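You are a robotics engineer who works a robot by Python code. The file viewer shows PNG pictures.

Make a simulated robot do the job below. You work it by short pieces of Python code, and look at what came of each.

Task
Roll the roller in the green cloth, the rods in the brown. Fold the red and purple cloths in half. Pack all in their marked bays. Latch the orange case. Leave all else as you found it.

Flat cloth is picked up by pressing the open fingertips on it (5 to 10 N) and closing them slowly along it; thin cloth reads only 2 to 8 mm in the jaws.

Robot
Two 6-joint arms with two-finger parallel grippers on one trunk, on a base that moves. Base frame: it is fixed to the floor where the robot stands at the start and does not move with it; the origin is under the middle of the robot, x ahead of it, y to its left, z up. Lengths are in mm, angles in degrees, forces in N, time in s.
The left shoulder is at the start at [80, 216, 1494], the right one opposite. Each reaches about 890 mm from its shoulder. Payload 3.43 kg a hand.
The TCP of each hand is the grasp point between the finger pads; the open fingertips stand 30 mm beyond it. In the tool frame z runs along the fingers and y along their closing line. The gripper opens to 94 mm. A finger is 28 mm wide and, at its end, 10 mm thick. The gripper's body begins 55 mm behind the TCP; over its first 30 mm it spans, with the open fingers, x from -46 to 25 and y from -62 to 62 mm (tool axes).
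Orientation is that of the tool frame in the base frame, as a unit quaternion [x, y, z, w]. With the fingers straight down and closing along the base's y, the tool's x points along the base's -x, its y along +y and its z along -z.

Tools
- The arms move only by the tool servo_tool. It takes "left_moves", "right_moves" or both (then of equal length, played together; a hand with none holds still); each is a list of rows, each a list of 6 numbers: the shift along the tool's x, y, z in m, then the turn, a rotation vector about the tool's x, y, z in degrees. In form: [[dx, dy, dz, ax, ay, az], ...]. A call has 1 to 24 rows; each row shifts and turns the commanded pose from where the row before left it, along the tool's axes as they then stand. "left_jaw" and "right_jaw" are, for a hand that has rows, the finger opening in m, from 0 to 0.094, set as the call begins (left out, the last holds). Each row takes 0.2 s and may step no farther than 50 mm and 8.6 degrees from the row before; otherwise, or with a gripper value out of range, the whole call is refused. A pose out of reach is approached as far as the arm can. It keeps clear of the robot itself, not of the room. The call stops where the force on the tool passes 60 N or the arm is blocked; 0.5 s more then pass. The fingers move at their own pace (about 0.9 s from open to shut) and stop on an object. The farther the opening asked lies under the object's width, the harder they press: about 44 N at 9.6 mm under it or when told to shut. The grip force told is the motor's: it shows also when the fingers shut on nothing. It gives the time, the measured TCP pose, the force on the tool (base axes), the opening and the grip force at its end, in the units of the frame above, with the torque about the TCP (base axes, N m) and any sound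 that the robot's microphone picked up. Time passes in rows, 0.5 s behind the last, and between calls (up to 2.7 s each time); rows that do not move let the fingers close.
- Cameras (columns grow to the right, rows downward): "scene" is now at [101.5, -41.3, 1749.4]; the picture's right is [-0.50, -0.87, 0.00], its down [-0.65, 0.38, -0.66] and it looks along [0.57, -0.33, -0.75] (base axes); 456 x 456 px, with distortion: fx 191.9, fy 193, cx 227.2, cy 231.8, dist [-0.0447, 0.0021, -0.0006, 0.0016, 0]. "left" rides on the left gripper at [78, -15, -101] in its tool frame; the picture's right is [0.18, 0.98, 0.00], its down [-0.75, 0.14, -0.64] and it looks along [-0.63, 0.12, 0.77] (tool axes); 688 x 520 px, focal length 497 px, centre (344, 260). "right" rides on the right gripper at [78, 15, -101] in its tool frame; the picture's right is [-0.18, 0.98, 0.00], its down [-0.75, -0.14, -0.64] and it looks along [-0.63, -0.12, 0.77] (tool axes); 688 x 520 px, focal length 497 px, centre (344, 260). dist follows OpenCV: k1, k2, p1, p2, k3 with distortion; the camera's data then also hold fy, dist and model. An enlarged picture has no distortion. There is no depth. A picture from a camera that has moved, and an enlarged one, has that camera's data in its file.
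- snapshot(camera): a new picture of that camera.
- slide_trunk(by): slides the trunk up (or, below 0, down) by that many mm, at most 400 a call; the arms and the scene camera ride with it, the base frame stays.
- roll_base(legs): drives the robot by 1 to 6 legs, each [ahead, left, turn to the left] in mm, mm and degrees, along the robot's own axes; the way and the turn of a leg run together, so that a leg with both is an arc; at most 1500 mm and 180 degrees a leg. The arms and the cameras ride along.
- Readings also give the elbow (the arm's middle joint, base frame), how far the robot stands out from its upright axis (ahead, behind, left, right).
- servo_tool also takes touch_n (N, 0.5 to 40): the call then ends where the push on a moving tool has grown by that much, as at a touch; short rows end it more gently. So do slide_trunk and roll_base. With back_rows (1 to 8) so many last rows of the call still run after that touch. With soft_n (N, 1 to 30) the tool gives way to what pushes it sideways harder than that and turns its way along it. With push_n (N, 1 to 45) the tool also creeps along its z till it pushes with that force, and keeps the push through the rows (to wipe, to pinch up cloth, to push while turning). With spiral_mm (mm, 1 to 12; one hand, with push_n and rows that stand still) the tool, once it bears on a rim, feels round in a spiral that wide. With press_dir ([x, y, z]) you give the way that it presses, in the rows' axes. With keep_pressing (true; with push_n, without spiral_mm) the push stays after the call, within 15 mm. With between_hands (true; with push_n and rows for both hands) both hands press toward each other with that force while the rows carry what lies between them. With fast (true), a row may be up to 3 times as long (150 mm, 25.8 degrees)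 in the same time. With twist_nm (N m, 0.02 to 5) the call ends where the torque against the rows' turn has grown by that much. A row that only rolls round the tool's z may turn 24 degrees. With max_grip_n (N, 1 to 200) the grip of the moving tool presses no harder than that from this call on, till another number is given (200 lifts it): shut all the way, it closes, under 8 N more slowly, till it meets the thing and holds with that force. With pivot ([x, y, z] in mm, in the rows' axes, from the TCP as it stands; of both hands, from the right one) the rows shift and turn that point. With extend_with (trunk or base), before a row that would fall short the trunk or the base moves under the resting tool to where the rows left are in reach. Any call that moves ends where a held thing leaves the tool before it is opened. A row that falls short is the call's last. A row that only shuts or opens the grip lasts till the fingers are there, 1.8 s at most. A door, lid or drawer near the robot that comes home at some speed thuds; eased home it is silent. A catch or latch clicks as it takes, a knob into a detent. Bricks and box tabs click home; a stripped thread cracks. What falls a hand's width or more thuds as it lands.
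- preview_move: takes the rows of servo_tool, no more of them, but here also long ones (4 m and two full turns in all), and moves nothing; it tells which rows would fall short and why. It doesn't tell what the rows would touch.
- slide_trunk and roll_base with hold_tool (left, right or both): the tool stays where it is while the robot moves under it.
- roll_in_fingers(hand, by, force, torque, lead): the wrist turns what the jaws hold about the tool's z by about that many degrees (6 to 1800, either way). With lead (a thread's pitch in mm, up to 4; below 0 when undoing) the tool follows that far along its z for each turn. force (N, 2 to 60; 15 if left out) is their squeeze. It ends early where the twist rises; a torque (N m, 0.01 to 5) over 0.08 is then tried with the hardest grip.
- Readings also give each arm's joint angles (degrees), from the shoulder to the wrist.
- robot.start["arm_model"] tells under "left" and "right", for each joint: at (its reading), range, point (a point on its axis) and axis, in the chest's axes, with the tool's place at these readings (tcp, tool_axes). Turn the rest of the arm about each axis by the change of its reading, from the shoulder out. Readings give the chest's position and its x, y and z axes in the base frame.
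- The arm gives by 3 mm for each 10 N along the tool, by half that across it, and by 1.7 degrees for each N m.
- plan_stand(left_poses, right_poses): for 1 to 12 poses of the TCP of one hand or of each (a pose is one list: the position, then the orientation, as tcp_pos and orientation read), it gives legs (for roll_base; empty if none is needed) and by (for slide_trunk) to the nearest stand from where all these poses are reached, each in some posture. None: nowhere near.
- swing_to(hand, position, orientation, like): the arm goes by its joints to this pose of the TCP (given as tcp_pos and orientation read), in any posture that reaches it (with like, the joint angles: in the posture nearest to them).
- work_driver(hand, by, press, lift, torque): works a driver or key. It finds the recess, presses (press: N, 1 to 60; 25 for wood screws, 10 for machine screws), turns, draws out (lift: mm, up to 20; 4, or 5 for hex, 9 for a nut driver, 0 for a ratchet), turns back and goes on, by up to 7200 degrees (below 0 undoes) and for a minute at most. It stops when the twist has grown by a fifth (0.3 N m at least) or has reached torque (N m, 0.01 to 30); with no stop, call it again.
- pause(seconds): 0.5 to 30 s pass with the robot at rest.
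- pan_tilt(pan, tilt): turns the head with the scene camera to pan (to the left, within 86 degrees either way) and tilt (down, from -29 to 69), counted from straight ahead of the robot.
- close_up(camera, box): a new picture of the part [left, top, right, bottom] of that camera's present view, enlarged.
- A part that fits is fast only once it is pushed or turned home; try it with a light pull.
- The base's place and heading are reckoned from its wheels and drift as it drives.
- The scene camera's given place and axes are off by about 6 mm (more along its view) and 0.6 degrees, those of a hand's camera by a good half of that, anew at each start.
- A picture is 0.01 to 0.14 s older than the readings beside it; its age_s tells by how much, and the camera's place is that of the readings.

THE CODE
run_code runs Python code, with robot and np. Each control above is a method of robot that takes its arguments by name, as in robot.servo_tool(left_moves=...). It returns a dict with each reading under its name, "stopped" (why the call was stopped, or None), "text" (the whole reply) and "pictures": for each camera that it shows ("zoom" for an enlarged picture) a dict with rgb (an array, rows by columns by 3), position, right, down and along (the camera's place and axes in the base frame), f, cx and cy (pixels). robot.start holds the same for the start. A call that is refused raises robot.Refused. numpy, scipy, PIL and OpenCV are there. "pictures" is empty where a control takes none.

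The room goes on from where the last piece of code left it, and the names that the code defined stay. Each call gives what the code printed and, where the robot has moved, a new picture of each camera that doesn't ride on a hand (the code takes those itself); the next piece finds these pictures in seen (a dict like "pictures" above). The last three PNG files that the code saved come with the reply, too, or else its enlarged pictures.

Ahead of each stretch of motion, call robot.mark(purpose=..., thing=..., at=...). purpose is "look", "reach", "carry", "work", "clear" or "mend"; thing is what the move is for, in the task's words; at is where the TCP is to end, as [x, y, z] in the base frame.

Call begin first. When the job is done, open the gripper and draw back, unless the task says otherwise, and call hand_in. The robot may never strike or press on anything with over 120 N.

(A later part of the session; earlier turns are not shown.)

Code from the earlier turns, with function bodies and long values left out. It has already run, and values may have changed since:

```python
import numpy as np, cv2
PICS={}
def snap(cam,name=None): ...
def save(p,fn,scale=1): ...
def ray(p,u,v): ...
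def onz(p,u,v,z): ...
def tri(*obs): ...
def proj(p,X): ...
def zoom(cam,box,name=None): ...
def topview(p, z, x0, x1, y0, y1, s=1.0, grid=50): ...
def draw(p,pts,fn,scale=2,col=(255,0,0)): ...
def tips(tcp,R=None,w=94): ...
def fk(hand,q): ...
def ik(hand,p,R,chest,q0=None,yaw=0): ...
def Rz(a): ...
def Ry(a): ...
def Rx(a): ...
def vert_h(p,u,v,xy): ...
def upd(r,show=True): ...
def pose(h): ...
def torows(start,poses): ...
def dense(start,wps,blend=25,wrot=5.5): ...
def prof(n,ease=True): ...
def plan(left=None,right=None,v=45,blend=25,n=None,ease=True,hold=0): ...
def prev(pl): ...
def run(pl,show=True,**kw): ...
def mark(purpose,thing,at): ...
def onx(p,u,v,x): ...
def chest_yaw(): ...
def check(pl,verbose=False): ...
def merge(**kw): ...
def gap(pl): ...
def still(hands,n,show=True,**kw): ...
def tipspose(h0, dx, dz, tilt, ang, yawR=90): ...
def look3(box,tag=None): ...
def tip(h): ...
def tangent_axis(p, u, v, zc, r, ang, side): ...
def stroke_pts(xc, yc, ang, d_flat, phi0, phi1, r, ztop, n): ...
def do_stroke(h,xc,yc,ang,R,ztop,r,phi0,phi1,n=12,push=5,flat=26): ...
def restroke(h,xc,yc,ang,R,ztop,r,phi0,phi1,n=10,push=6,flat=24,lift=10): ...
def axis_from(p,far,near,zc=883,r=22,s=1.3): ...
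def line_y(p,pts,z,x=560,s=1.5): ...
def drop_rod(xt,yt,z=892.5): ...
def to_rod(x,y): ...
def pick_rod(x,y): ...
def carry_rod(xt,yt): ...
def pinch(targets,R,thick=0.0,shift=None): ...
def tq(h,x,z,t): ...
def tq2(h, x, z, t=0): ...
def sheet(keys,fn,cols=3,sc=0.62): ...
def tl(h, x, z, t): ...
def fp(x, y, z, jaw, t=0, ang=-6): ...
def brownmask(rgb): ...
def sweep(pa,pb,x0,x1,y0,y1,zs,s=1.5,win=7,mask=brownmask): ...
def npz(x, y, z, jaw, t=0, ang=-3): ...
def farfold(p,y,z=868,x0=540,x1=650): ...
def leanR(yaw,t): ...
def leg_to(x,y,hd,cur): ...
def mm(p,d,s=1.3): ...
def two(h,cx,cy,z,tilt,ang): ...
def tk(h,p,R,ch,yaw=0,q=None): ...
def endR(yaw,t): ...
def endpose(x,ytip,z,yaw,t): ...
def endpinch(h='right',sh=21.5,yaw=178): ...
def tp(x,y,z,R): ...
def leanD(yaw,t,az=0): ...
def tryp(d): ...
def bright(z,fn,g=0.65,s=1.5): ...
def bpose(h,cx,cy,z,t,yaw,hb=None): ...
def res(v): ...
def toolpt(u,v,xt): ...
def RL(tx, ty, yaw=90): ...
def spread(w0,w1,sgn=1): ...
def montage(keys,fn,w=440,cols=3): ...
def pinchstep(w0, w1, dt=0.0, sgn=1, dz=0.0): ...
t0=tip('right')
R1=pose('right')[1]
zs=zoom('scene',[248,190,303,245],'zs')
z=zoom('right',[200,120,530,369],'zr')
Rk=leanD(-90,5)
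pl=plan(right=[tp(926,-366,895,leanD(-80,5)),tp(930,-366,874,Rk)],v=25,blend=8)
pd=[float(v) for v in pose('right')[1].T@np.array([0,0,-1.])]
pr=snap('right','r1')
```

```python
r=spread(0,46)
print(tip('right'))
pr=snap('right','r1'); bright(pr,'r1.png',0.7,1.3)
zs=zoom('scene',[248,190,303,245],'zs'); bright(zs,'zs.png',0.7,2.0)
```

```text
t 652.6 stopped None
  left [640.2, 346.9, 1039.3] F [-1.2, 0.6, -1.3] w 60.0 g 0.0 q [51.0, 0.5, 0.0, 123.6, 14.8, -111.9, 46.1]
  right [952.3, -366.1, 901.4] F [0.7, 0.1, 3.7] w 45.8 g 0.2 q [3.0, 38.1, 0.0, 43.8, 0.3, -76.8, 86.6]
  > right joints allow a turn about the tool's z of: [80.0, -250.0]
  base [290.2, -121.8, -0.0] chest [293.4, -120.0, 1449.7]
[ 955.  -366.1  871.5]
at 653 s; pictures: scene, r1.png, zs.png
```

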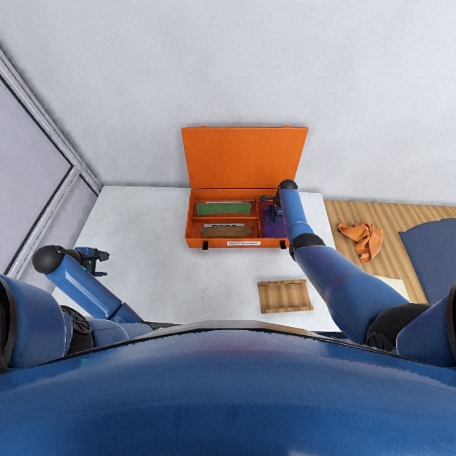

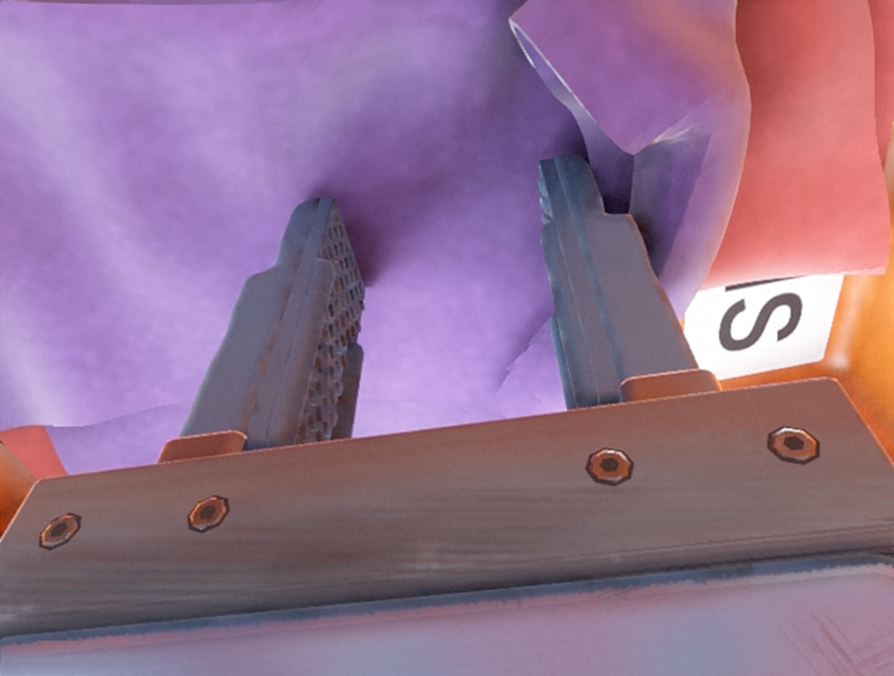

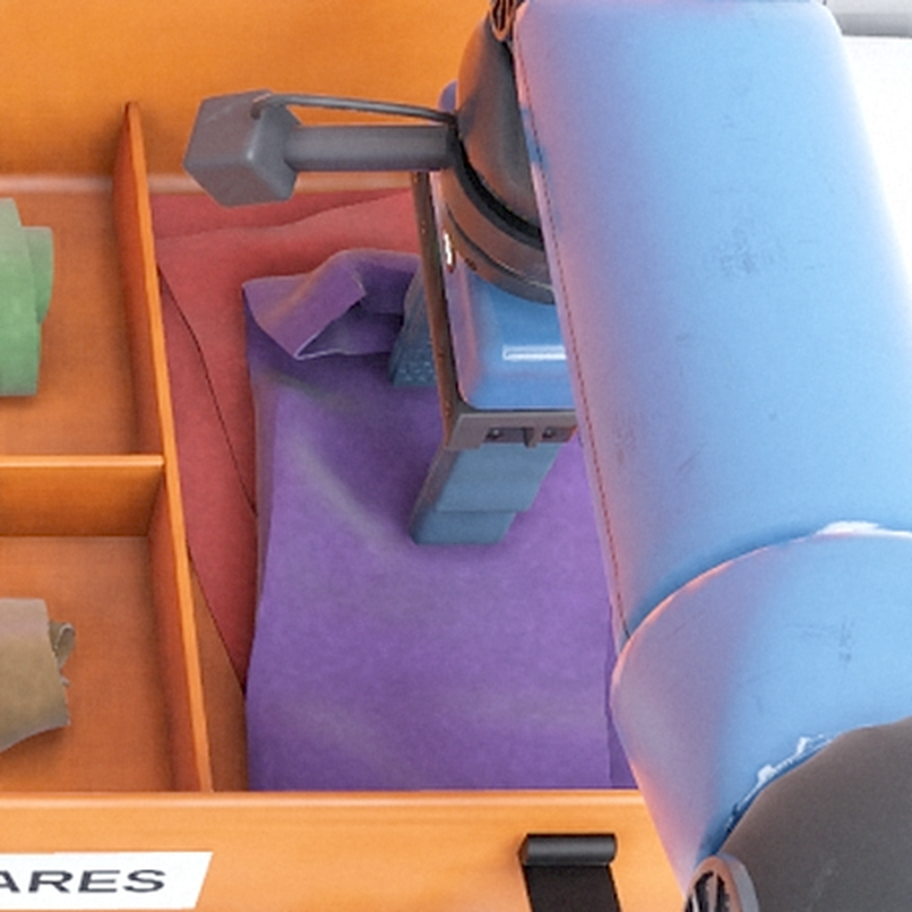

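```python
t0=tip('right'); P=t0-23*np.array([np.cos(np.radians(5)),0,np.sin(np.radians(5))])
def strpose(w,t):
    a=np.radians(t); c=P+w/2*np.array([np.cos(a),0,np.sin(a)])+np.array([0,0,7*(np.sin(a)-np.sin(np.radians(5)))])
    return tp(c[0],c[1],c[2],leanD(-90,t))
ps=[strpose(69,12),strpose(92,16)]
rows=torows(pose('right'),ps)
print(robot.preview_move(right_moves=rows)['text'][:200])
r=upd(robot.servo_tool(right_moves=rows,right_jaw=0.092))
pr=snap('right','r1'); bright(pr,'r1.png',0.7,1.3)
zs=zoom('scene',[248,190,303,245],'zs'); bright(zs,'zs.png',0.7,2.0)
```

```text
every row is in reach
t 654.0 stopped None
  left [639.3, 346.8, 1039.6] F [-0.1, 0.5, -2.2] w 60.0 g 0.2 q [51.0, 0.5, 0.0, 123.6, 14.8, -111.9, 46.2]
  right [967.4, -366.3, 912.8] F [0.3, 0.4, 5.4] w 91.7 g 0.0 q [3.1, 32.3, 0.0, 54.8, 0.9, -71.2, 86.7]
  > right joints allow a turn about the tool's z of: [80.0, -250.0]
  base [290.1, -121.8, -0.0] chest [292.1, -120.1, 1449.7]
at 654 s; pictures: scene, r1.png, zs.png
```

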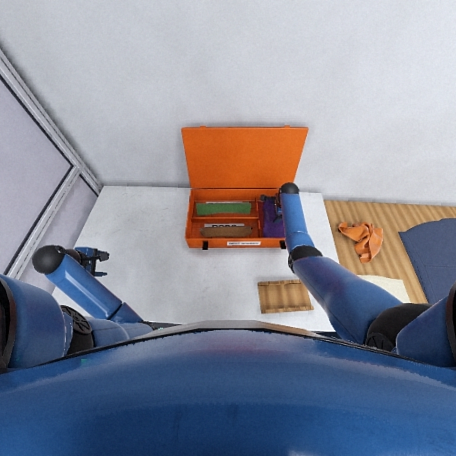

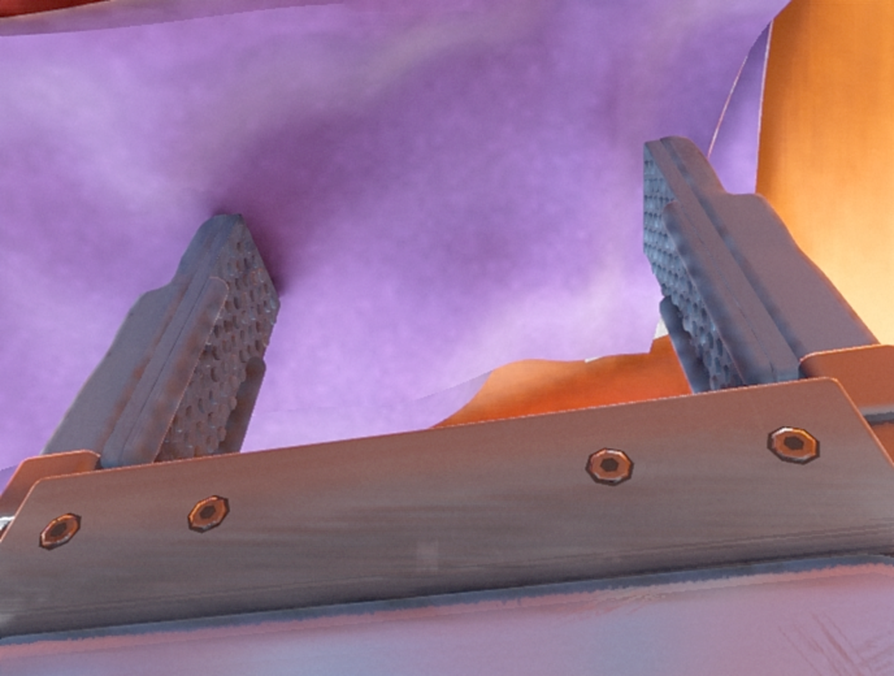

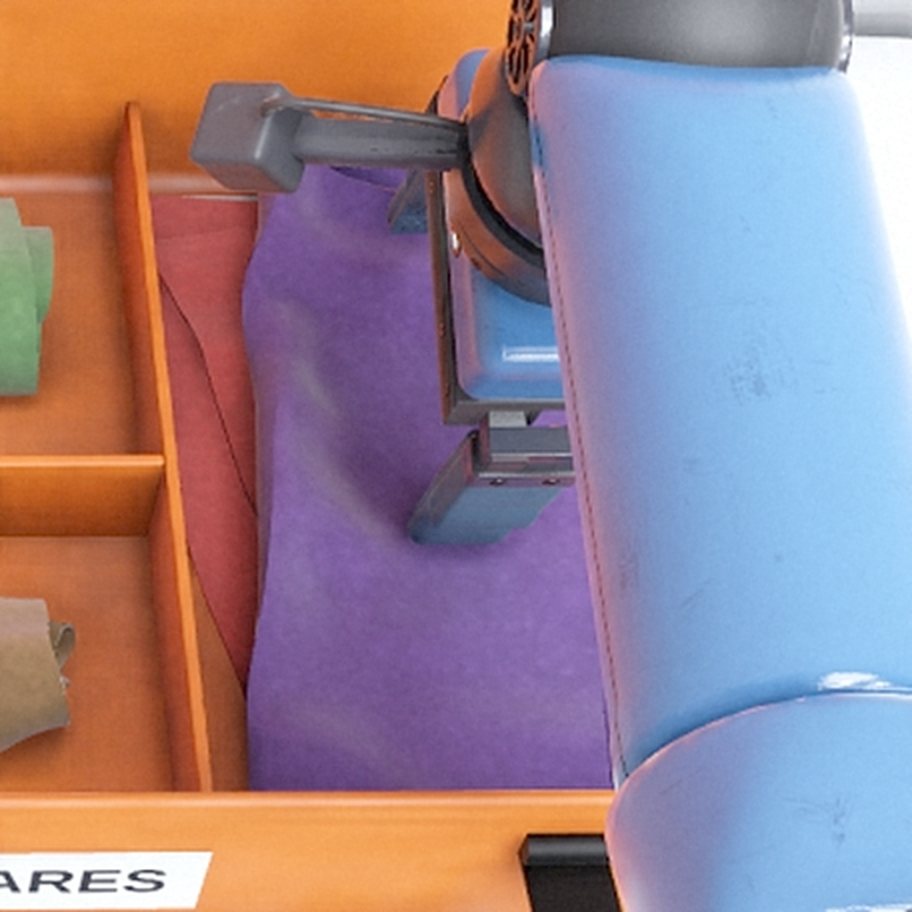

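```python
t0=tip('right'); R1=pose('right')[1]
mark('clear','purple cloth',list(tp(930,-345,965,leanD(-90,8))[0]))
pl=plan(right=[tp(t0[0]-6,t0[1],t0[2]+35,R1),tp(935,-345,975,leanD(-90,8))],v=32,blend=12)
r=run(pl)
pr=snap('right','r1'); bright(pr,'r1.png',0.7,1.3)
zs=zoom('scene',[248,190,303,245],'zs'); bright(zs,'zs.png',0.7,2.0)
```

```text
t 655.5 stopped None
  left [639.5, 346.5, 1039.7] F [0.0, 0.5, -2.3] w 60.0 g 0.0 q [51.0, 0.5, 0.0, 123.6, 14.8, -111.9, 46.2]
  right [929.0, -344.7, 1002.1] F [0.2, 1.4, 0.4] w 92.0 g 0.1 q [0.8, 29.7, 0.0, 76.2, 0.0, -97.7, 89.2]
  > right joints allow a turn about the tool's z of: [80.0, -260.0]
  base [290.1, -121.8, -0.1] chest [292.3, -120.4, 1449.7]
at 656 s; pictures: scene, r1.png, zs.png
```

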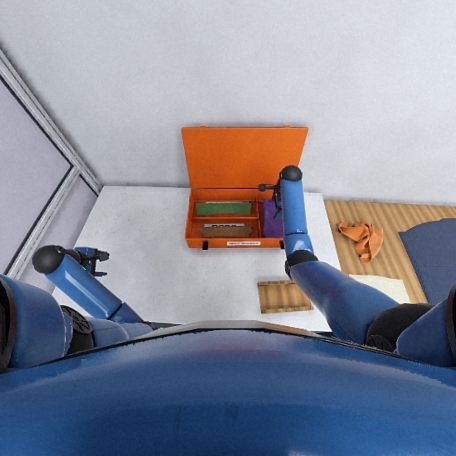

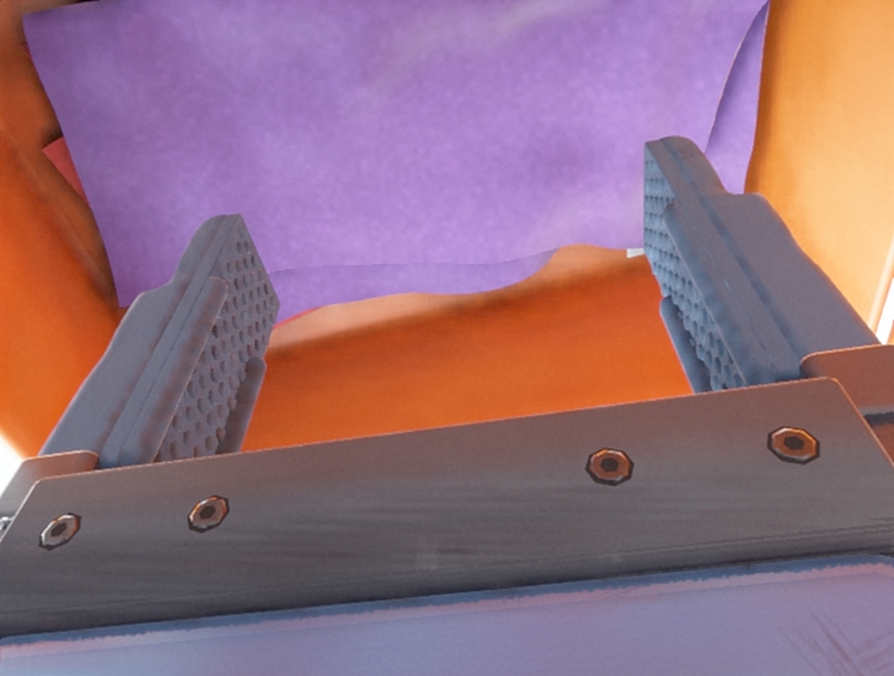

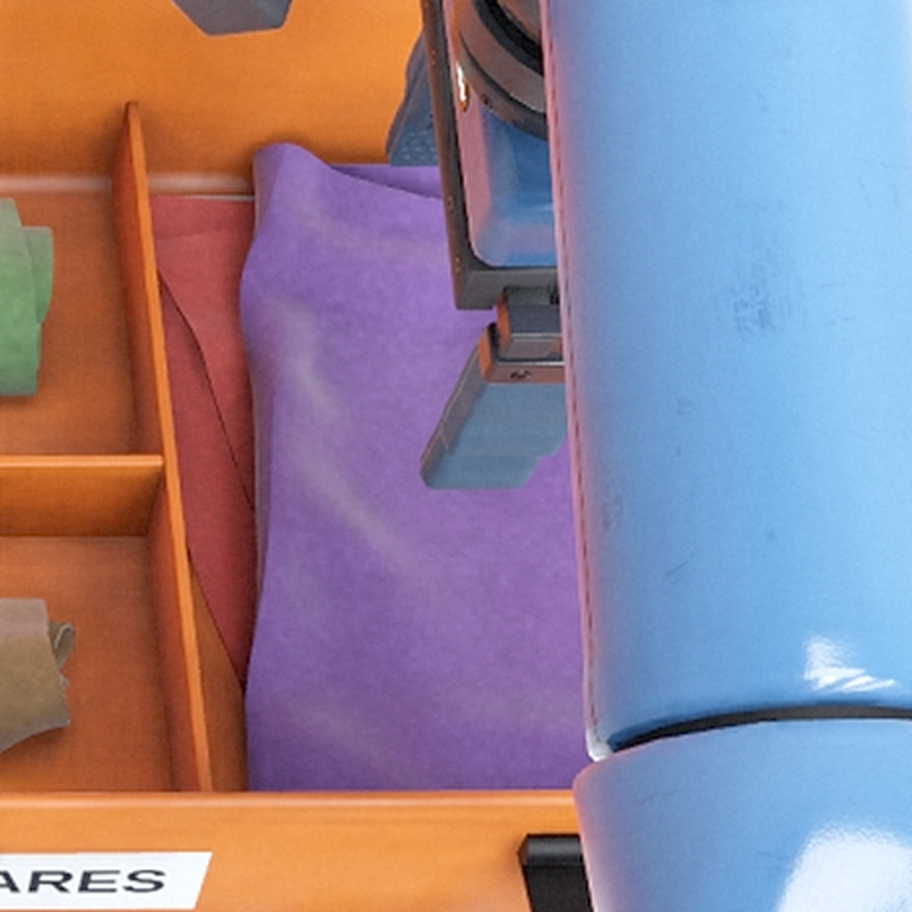

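```python
print(mm(PICS['r1'],{'up near corner':(119,306,882),'up edge a':(275,271,876),'up edge b':(500,262,874),'up edge c':(630,250,872),'low edge a':(285,320,874),'low edge b':(480,292,870),'up far hem':(708,150,874),'low far hem':(746,190,872),'crease near':(25,10,880)},s=1.3))
Rk=leanD(-90,8)
mark('mend','purple cloth',list(tp(944,-394,877,Rk)[0]))
pl=plan(right=[tp(921,-381,915,Rk),tp(920,-382,880,Rk)],v=28,blend=10)
r=run(pl,False)
pd=[float(v) for v in pose('right')[1].T@np.array([0,0,-1.])]
r=still(['right'],2,push_n=6,press_dir=pd)
t0=tip('right'); R1=pose('right')[1]; print(t0)
pl=plan(right=[tp(t0[0]+24,t0[1]-13,t0[2],R1)],v=7,ease=False)
r=run(pl,push_n=6,press_dir=pd)
print(tip('right'))
pr=snap('right','r1'); bright(pr,'r1.png',0.7,1.3)
zs=zoom('scene',[248,190,303,245],'zs'); bright(zs,'zs.png',0.7,2.0)
```

```text
{'up near corner': [804.9, -395.4, 882.0], 'up edge a': [865.9, -400.0, 876.0], 'up edge b': [956.5, -422.5, 874.0], 'up edge c': [1014.1, -433.7, 872.0], 'low edge a': [860.8, -425.7, 874.0], 'low edge b': [946.0, -438.3, 870.0], 'up far hem': [1045.4, -393.8, 874.0], 'low far hem': [1064.6, -417.5, 872.0], 'crease near': [829.3, -293.0, 880.0]}
t 657.8 stopped None
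  left [639.5, 346.6, 1039.7] F [0.0, 0.4, -2.3] w 60.0 g 0.1 q [51.0, 0.5, 0.0, 123.6, 14.8, -111.9, 46.2]
  right [915.5, -382.1, 907.2] F [-0.4, 1.4, 1.4] w 92.0 g 0.1 q [5.0, 27.4, 0.0, 63.0, 0.6, -82.6, 85.0]
  > right joints allow a turn about the tool's z of: [80.0, -250.0]
  base [290.1, -121.8, -0.0] chest [292.4, -120.4, 1449.7]
[ 919.6 -382.2  877.5]
t 659.2 stopped None
  left [638.7, 347.0, 1039.6] F [0.0, 0.5, -2.3] w 60.0 g 0.0 q [51.0, 0.5, 0.0, 123.6, 14.8, -111.9, 46.1]
  right [938.5, -394.6, 905.7] F [-1.8, 2.6, 3.9] w 92.2 g 0.2 q [6.1, 33.3, 0.0, 52.7, 0.7, -78.9, 83.9]
  > right joints allow a turn about the tool's z of: [80.0, -250.0]
  base [290.0, -121.7, -0.0] chest [291.3, -119.8, 1449.7]
[ 942.3 -394.7  875.9]
at 659 s; pictures: scene, r1.png, zs.png
```

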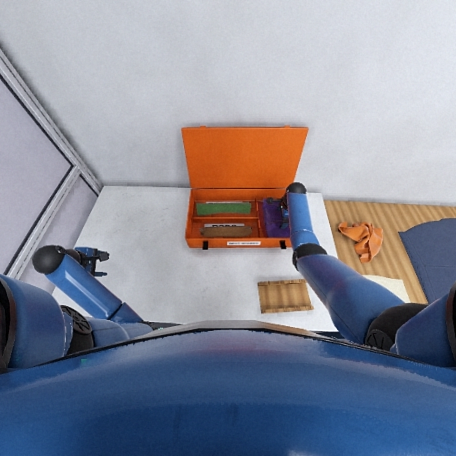

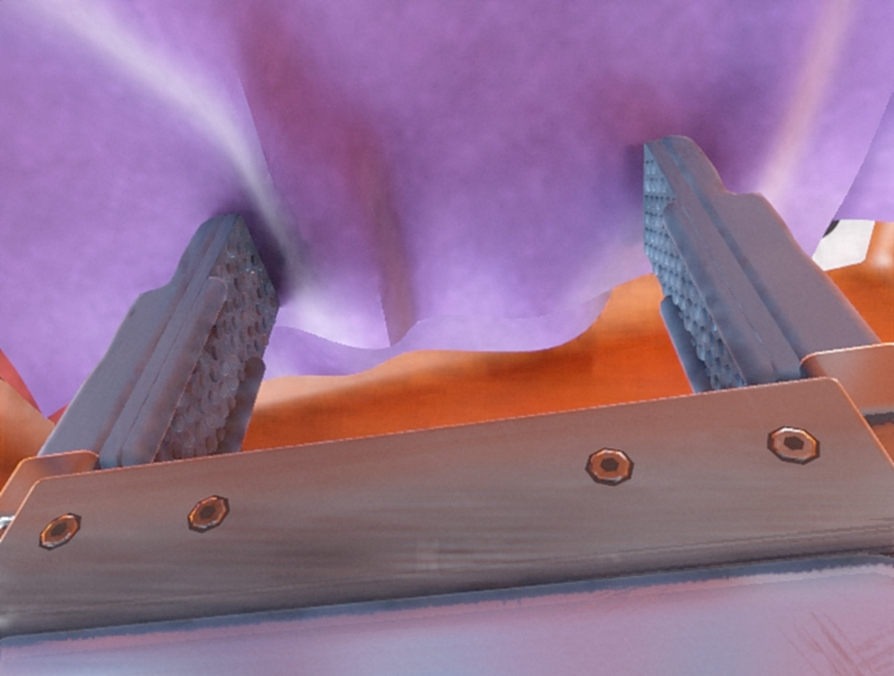

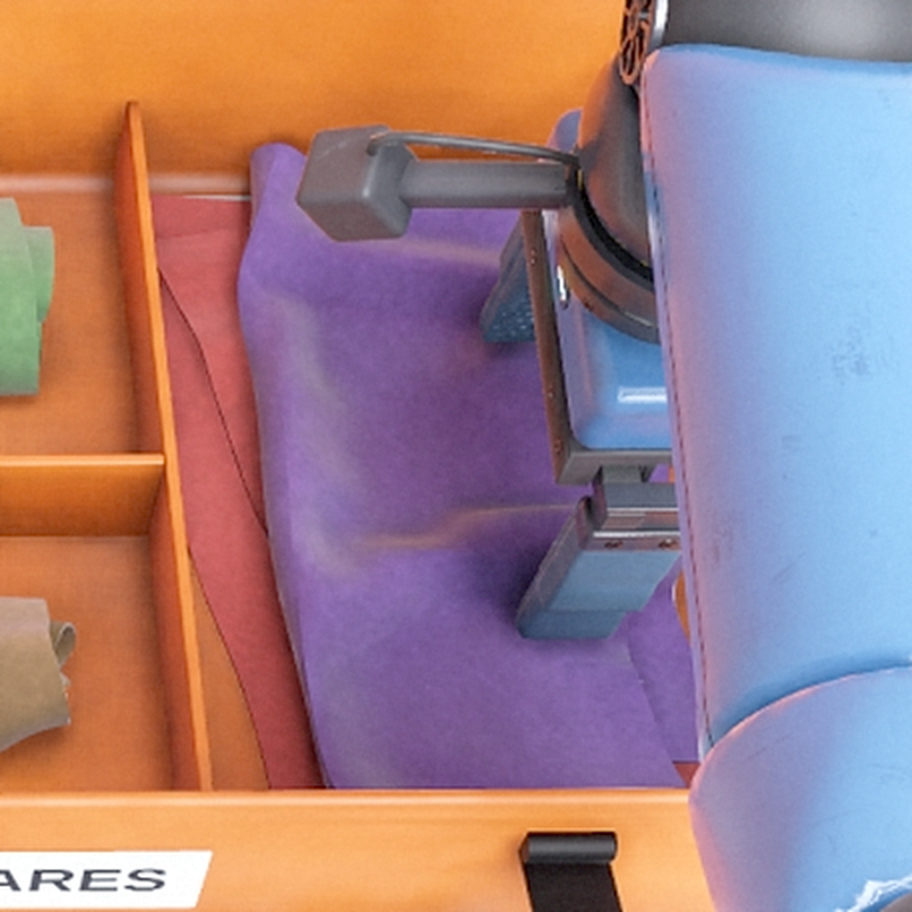

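```python
t0=tip('right'); R1=pose('right')[1]
mark('clear','purple cloth',list(tp(925,-345,985,leanD(-90,8))[0]))
pl=plan(right=[tp(t0[0]-3,t0[1]+2,t0[2]+35,R1),tp(918,-352,985,leanD(-90,8))],v=32,blend=12)
r=run(pl,right_jaw=0.030)
pr=snap('right','r1'); bright(pr,'r1.png',0.7,1.3)
zs=zoom('scene',[248,190,303,245],'zs'); bright(zs,'zs.png',0.7,2.0)
```

```text
t 660.7 stopped None
  left [639.4, 346.6, 1039.7] F [0.2, 1.0, -2.5] w 60.0 g 0.2 q [51.0, 0.5, 0.0, 123.6, 14.8, -111.9, 46.2]
  right [913.3, -353.8, 1013.0] F [0.8, 0.6, 0.4] w 30.4 g 0.1 q [2.0, 27.4, 0.0, 82.1, 0.5, -101.0, 88.0]
  > right joints allow a turn about the tool's z of: [80.0, -260.0]
  base [290.1, -121.7, -0.1] chest [292.2, -120.4, 1449.7]
at 661 s; pictures: scene, r1.png, zs.png
```

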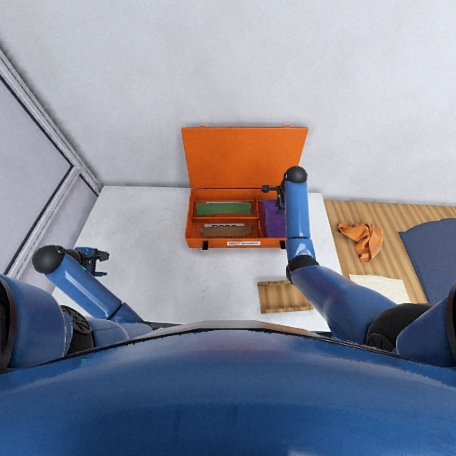

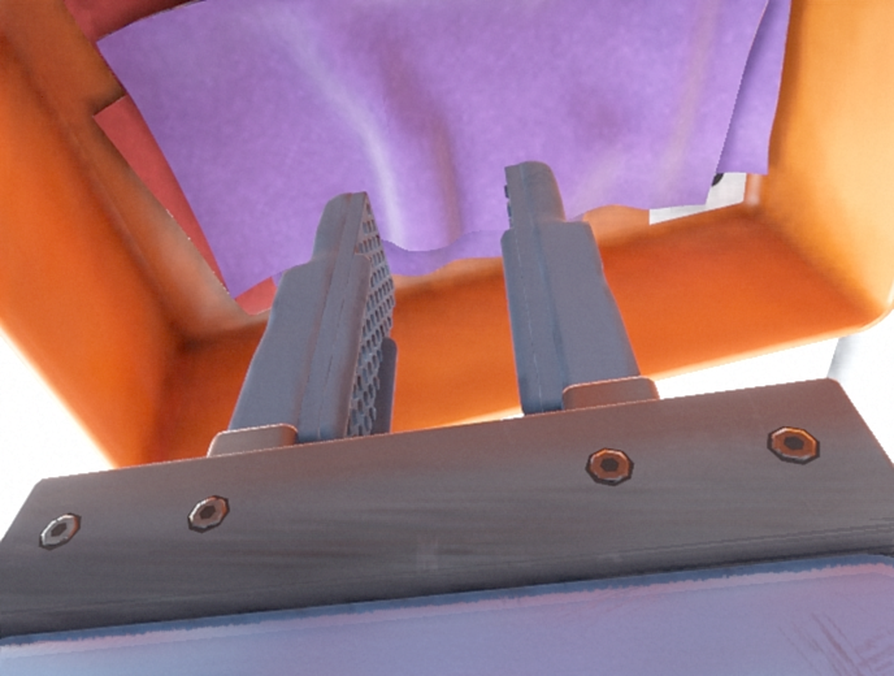

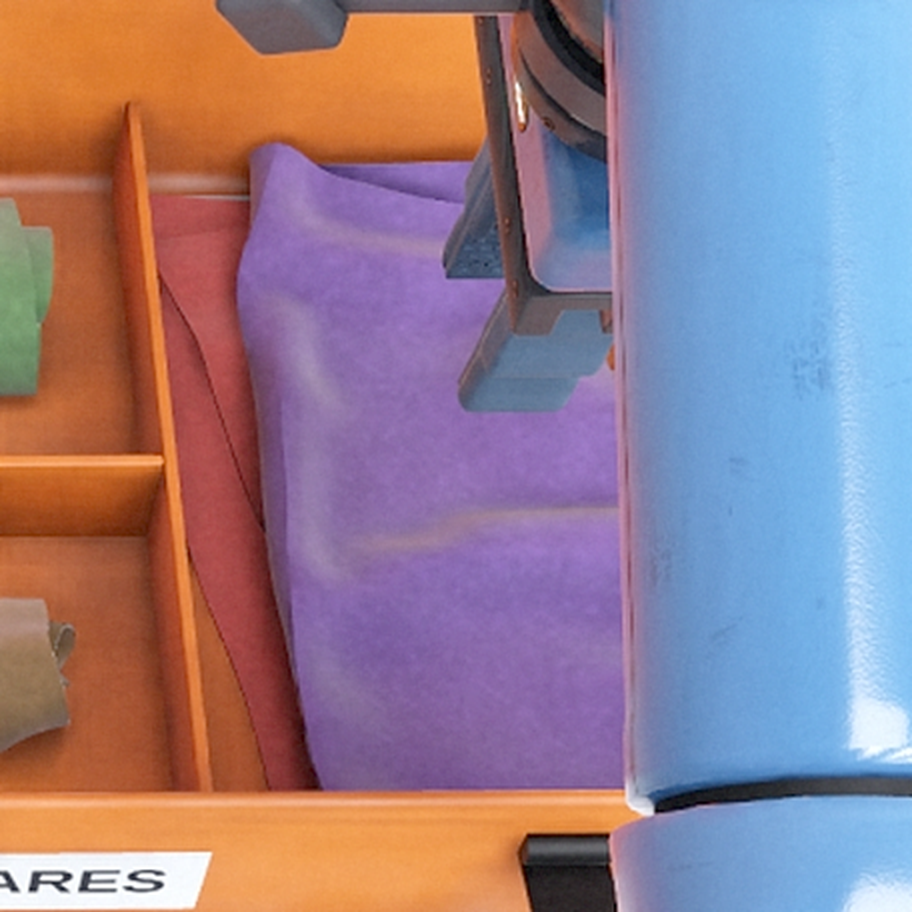

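```python
print(mm(PICS['r1'],{'up near':(232,298,884),'up near z875':(232,298,875),'low hem':(275,285,876),'up far':(704,205,868),'low far':(767,174,872),'low far z866':(767,174,866),'crease near':(98,42,878),'red up corner':(93,116,870),'red crease':(250,314,872),'low edge':(430,273,872),'up edge':(420,251,882)},s=1.3))
z=zoom('right',[140,170,290,283],'zr'); bright(z,'zr.png',0.8,1.3)
z=zoom('right',[420,80,620,231],'zr2'); bright(z,'zr2.png',0.8,1.3)
```

```text
{'up near': [828.9, -417.5, 884.0], 'up near z875': [825.7, -423.0, 875.0], 'low hem': [845.5, -421.1, 876.0], 'up far': [1039.0, -437.6, 868.0], 'low far': [1064.8, -427.0, 872.0], 'low far z866': [1068.5, -430.6, 866.0], 'crease near': [824.5, -316.2, 878.0], 'red up corner': [807.8, -339.7, 870.0], 'red crease': [828.8, -435.0, 872.0], 'low edge': [911.2, -436.1, 872.0], 'up edge': [909.3, -417.9, 882.0]}
at 661 s; pictures: zr.png, zr2.png
```

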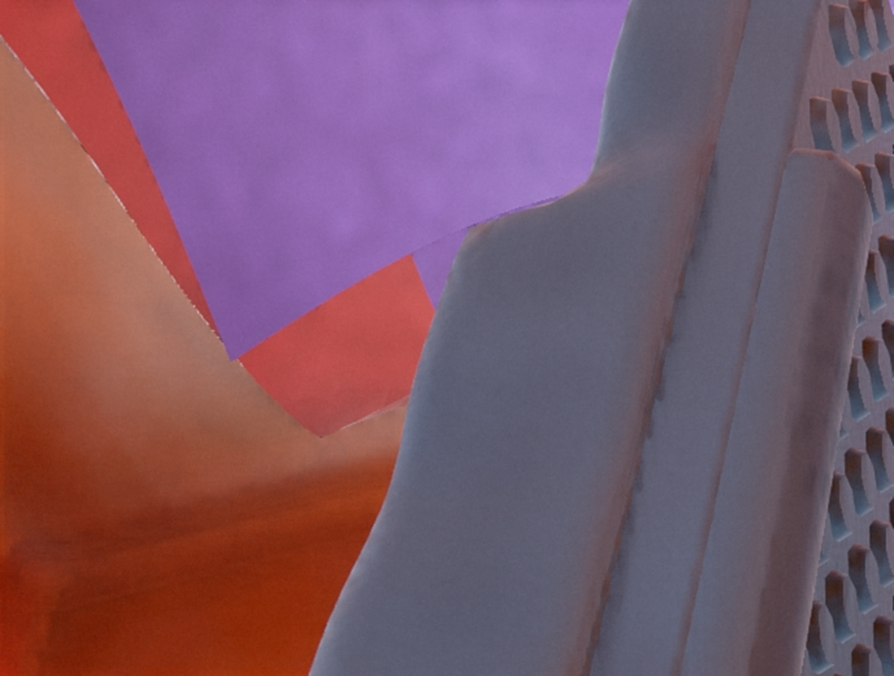

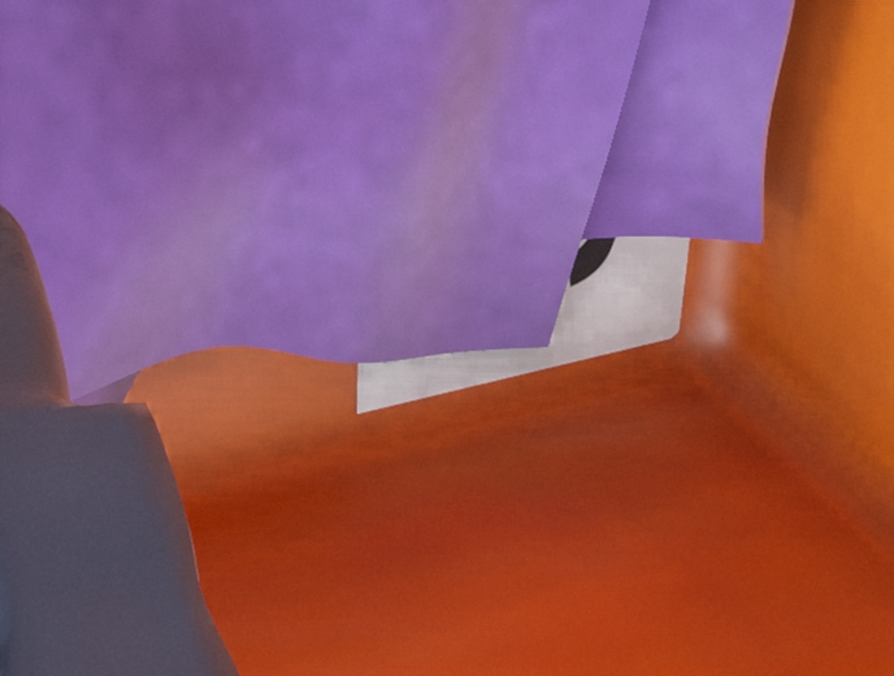

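```python
Rk=leanD(-90,25)
mark('mend','purple cloth',list(tp(1042,-388,873,Rk)[0]))
prev(plan(right=[tp(1010,-386,915,Rk),tp(1019,-390,876,Rk),tp(1043,-387,871,Rk)],v=28,blend=5))
pl=plan(right=[tp(1008,-386,918,Rk),tp(1019,-390,876,Rk)],v=30,blend=12)
r=run(pl,False,right_jaw=0.0)
pd=[float(v) for v in pose('right')[1].T@np.array([0,0,-1.])]
r=still(['right'],2,push_n=6,press_dir=pd)
t0=tip('right'); R1=pose('right')[1]; print(t0)
pl=plan(right=[tp(t0[0]+24,t0[1]+3,t0[2],R1)],v=6,ease=False)
r=run(pl,push_n=6,press_dir=pd)
print(tip('right'))
pr=snap('right','r1'); bright(pr,'r1.png',0.7,1.3)
zs=zoom('scene',[248,190,303,245],'zs'); bright(zs,'zs.png',0.7,2.0)
```

```text
every row is in reach
t 663.5 stopped None
  left [639.6, 346.6, 1039.7] F [0.3, 0.9, -2.5] w 60.0 g 0.1 q [51.0, 0.5, 0.0, 123.6, 14.8, -111.9, 46.2]
  right [1006.7, -389.5, 901.5] F [0.4, 1.2, 4.2] w 0.0 g 30.6 q [5.6, 36.2, 0.0, 43.8, 3.3, -55.0, 82.8]
  > right joints allow a turn about the tool's z of: [90.0, -250.0]
  base [290.1, -121.8, -0.0] chest [292.5, -120.4, 1449.7]
[1019.4 -389.4  874.3]
t 665.0 stopped None
  left [639.3, 346.6, 1039.7] F [0.2, 1.0, -2.4] w 60.0 g 0.1 q [51.0, 0.5, 0.0, 123.6, 14.8, -111.9, 46.2]
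  right [1030.0, -386.0, 900.0] F [-3.9, 0.0, 5.4] w 0.0 g 31.4 q [5.0, 45.5, 0.0, 25.9, 3.4, -46.5, 82.9]
  > right joints allow a turn about the tool's z of: [90.0, -250.0]
  base [290.1, -121.8, -0.1] chest [292.0, -120.2, 1449.8]
[1042.7 -385.8  872.8]
at 665 s; pictures: scene, r1.png, zs.png
```

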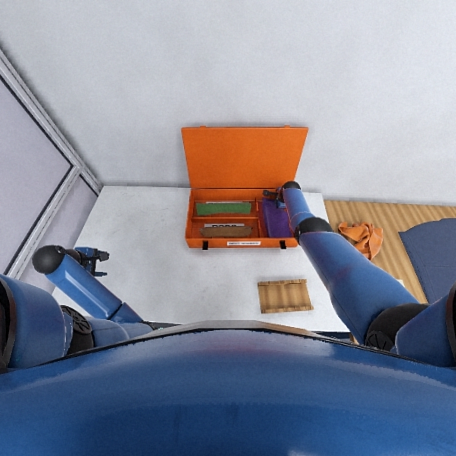

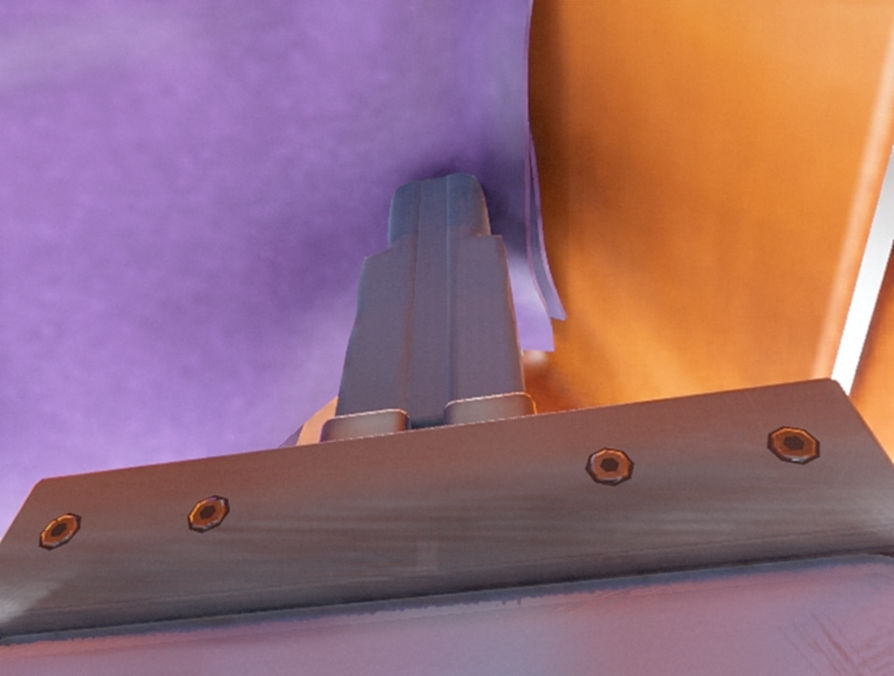

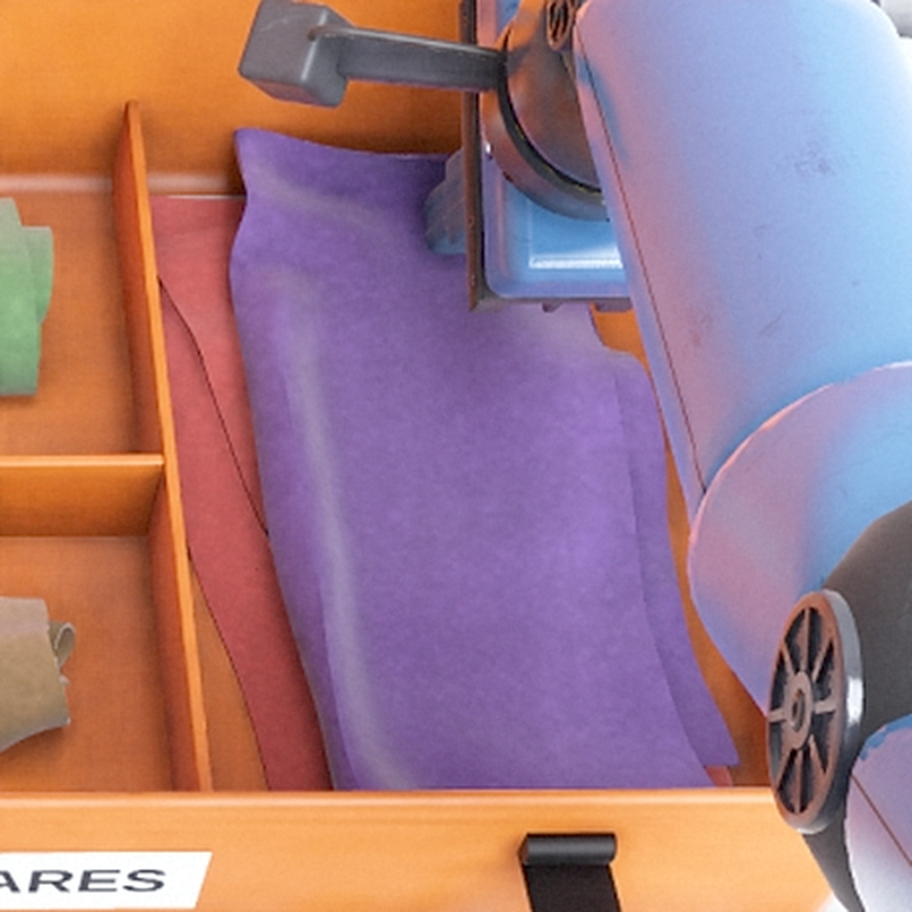

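```python
zs=zoom('scene',[186,183,262,252],'zrolls'); bright(zs,'z1.png',0.8,2.0)
zs=zoom('scene',[172,112,320,200],'zlid'); bright(zs,'z2.png',0.9,2.0)
zs=zoom('scene',[190,117,218,137],'ztab'); bright(zs,'z3.png',0.9,2.0)
```

```text
at 665 s; pictures: z1.png, z2.png, z3.png
```

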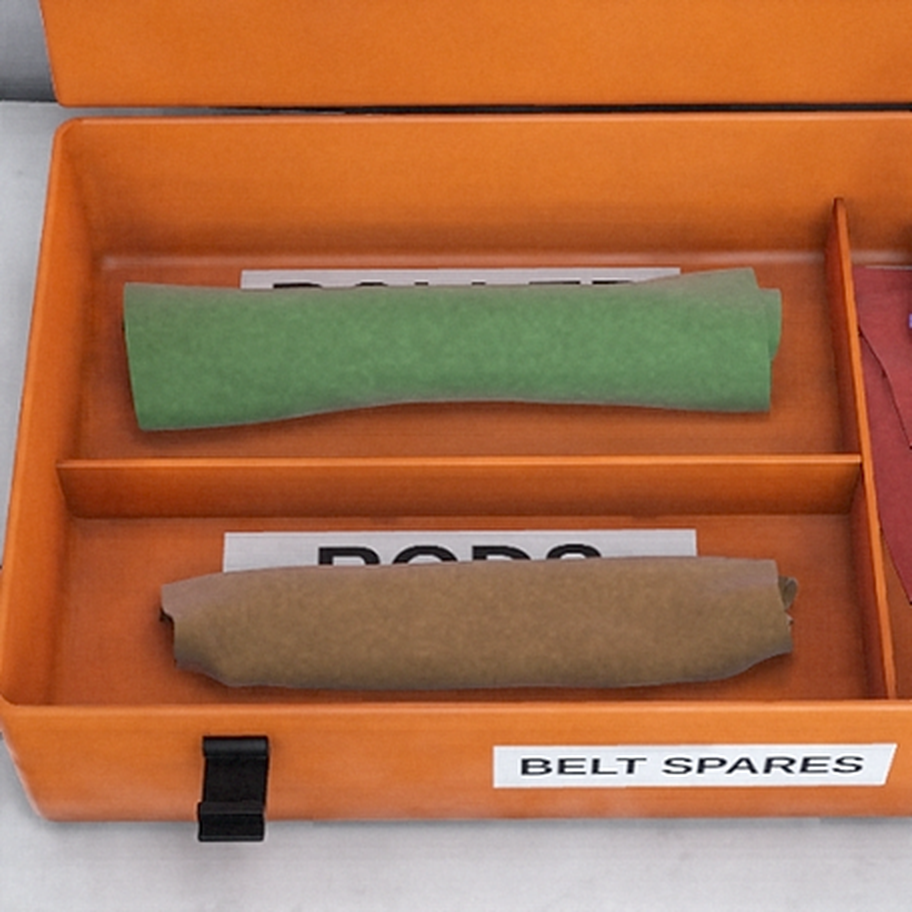

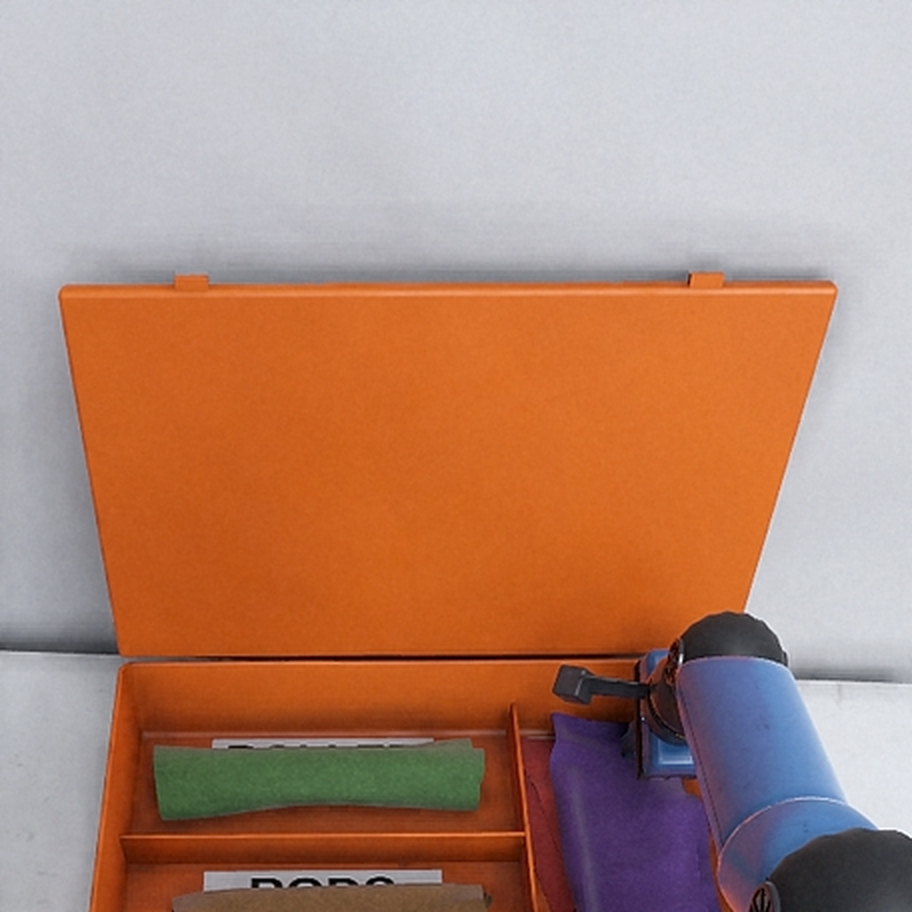

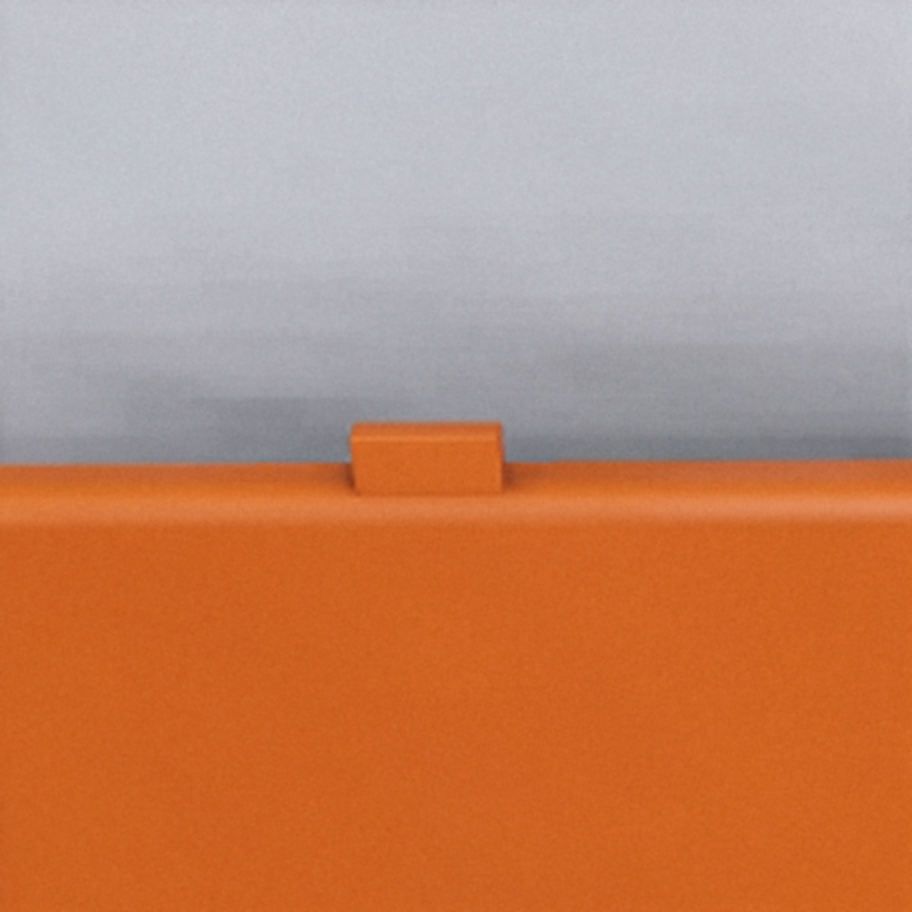

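```python
p=PICS['zlid']
print(mm(p,{'table back l':(50,652,860),'table back r':(870,682,860),'rim bl':(118,665,954),'lid bl':(119,655,957),'lid br':(745,655,957)},s=2))
def rr(p,u,v):
    d=ray(p,u,v); d=d[1] if isinstance(d,tuple) else d
    return np.array(p['position'],float),np.array(d,float)
o,a=rr(p,59/2,296/2); o,b=rr(p,838/2,291/2)
o2,a2=rr(p,119/2,655/2); o2,b2=rr(p,747/2,655/2)
A2=o+a2*(957-o[2])/a2[2]; B2=o+b2*(957-o[2])/b2[2]; Wd=np.linalg.norm(A2-B2); print('width',Wd,A2,B2)
for z in (1215,1225,1235,1245):
    A=o+a*(z-o[2])/a[2]; B=o+b*(z-o[2])/b[2]; print(z,A.round(0),B.round(0),np.linalg.norm(A-B).round(1))
print(o)
print(mm(PICS['zrolls'],{'front rim':(400,706,954),'latch hinge':(236,745,932),'latch end':(232,838,928),'base':(400,822,860)},s=2))
```

```text
{'table back l': [1166.3, 156.7, 860.0], 'table back r': [1127.9, -620.6, 860.0], 'rim bl': [1063.9, 66.1, 954.0], 'lid bl': [1072.4, 65.6, 957.0], 'lid br': [1071.9, -463.4, 957.0]}
width 530.7200134371172 [1072.4   65.6  957. ] [1071.9 -465.1  957. ]
1215 [1163.   73. 1215.] [1168. -466. 1215.] 539.3
1225 [1146.   69. 1225.] [1152. -459. 1225.] 528.0
1235 [1130.   65. 1235.] [1135. -452. 1235.] 516.7
1245 [1114.   61. 1245.] [1119. -445. 1245.] 505.3
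[ 391.6 -120.3 1690.4]
{'front rim': [783.6, -86.3, 954.0], 'latch hinge': [779.0, -24.8, 932.0], 'latch end': [743.1, -24.9, 928.0], 'base': [781.4, -83.0, 860.0]}
at 665 s; pictures: none, as the robot has not moved
```

```python
save(PICS['s0'],'a.png',2); save(PICS['s1'],'b.png',2); save(PICS['rc17'],'c.png',1.3)
for k in ('s0','s1','s2','s3','s100','rc17'): print(k,PICS[k]['position'])
```

```text
s0 [ 101.5  -41.3 1749.4]
s1 [  96.7   46.9 1747.6]
s2 [ 335.3  326.1 1736.9]
s3 [ 280.9   31.9 1689.3]
s100 [ 208.2   32.7 1689.4]
rc17 [ 793.   -78.2 1255.9]
at 665 s; pictures: a.png, b.png, c.png
```

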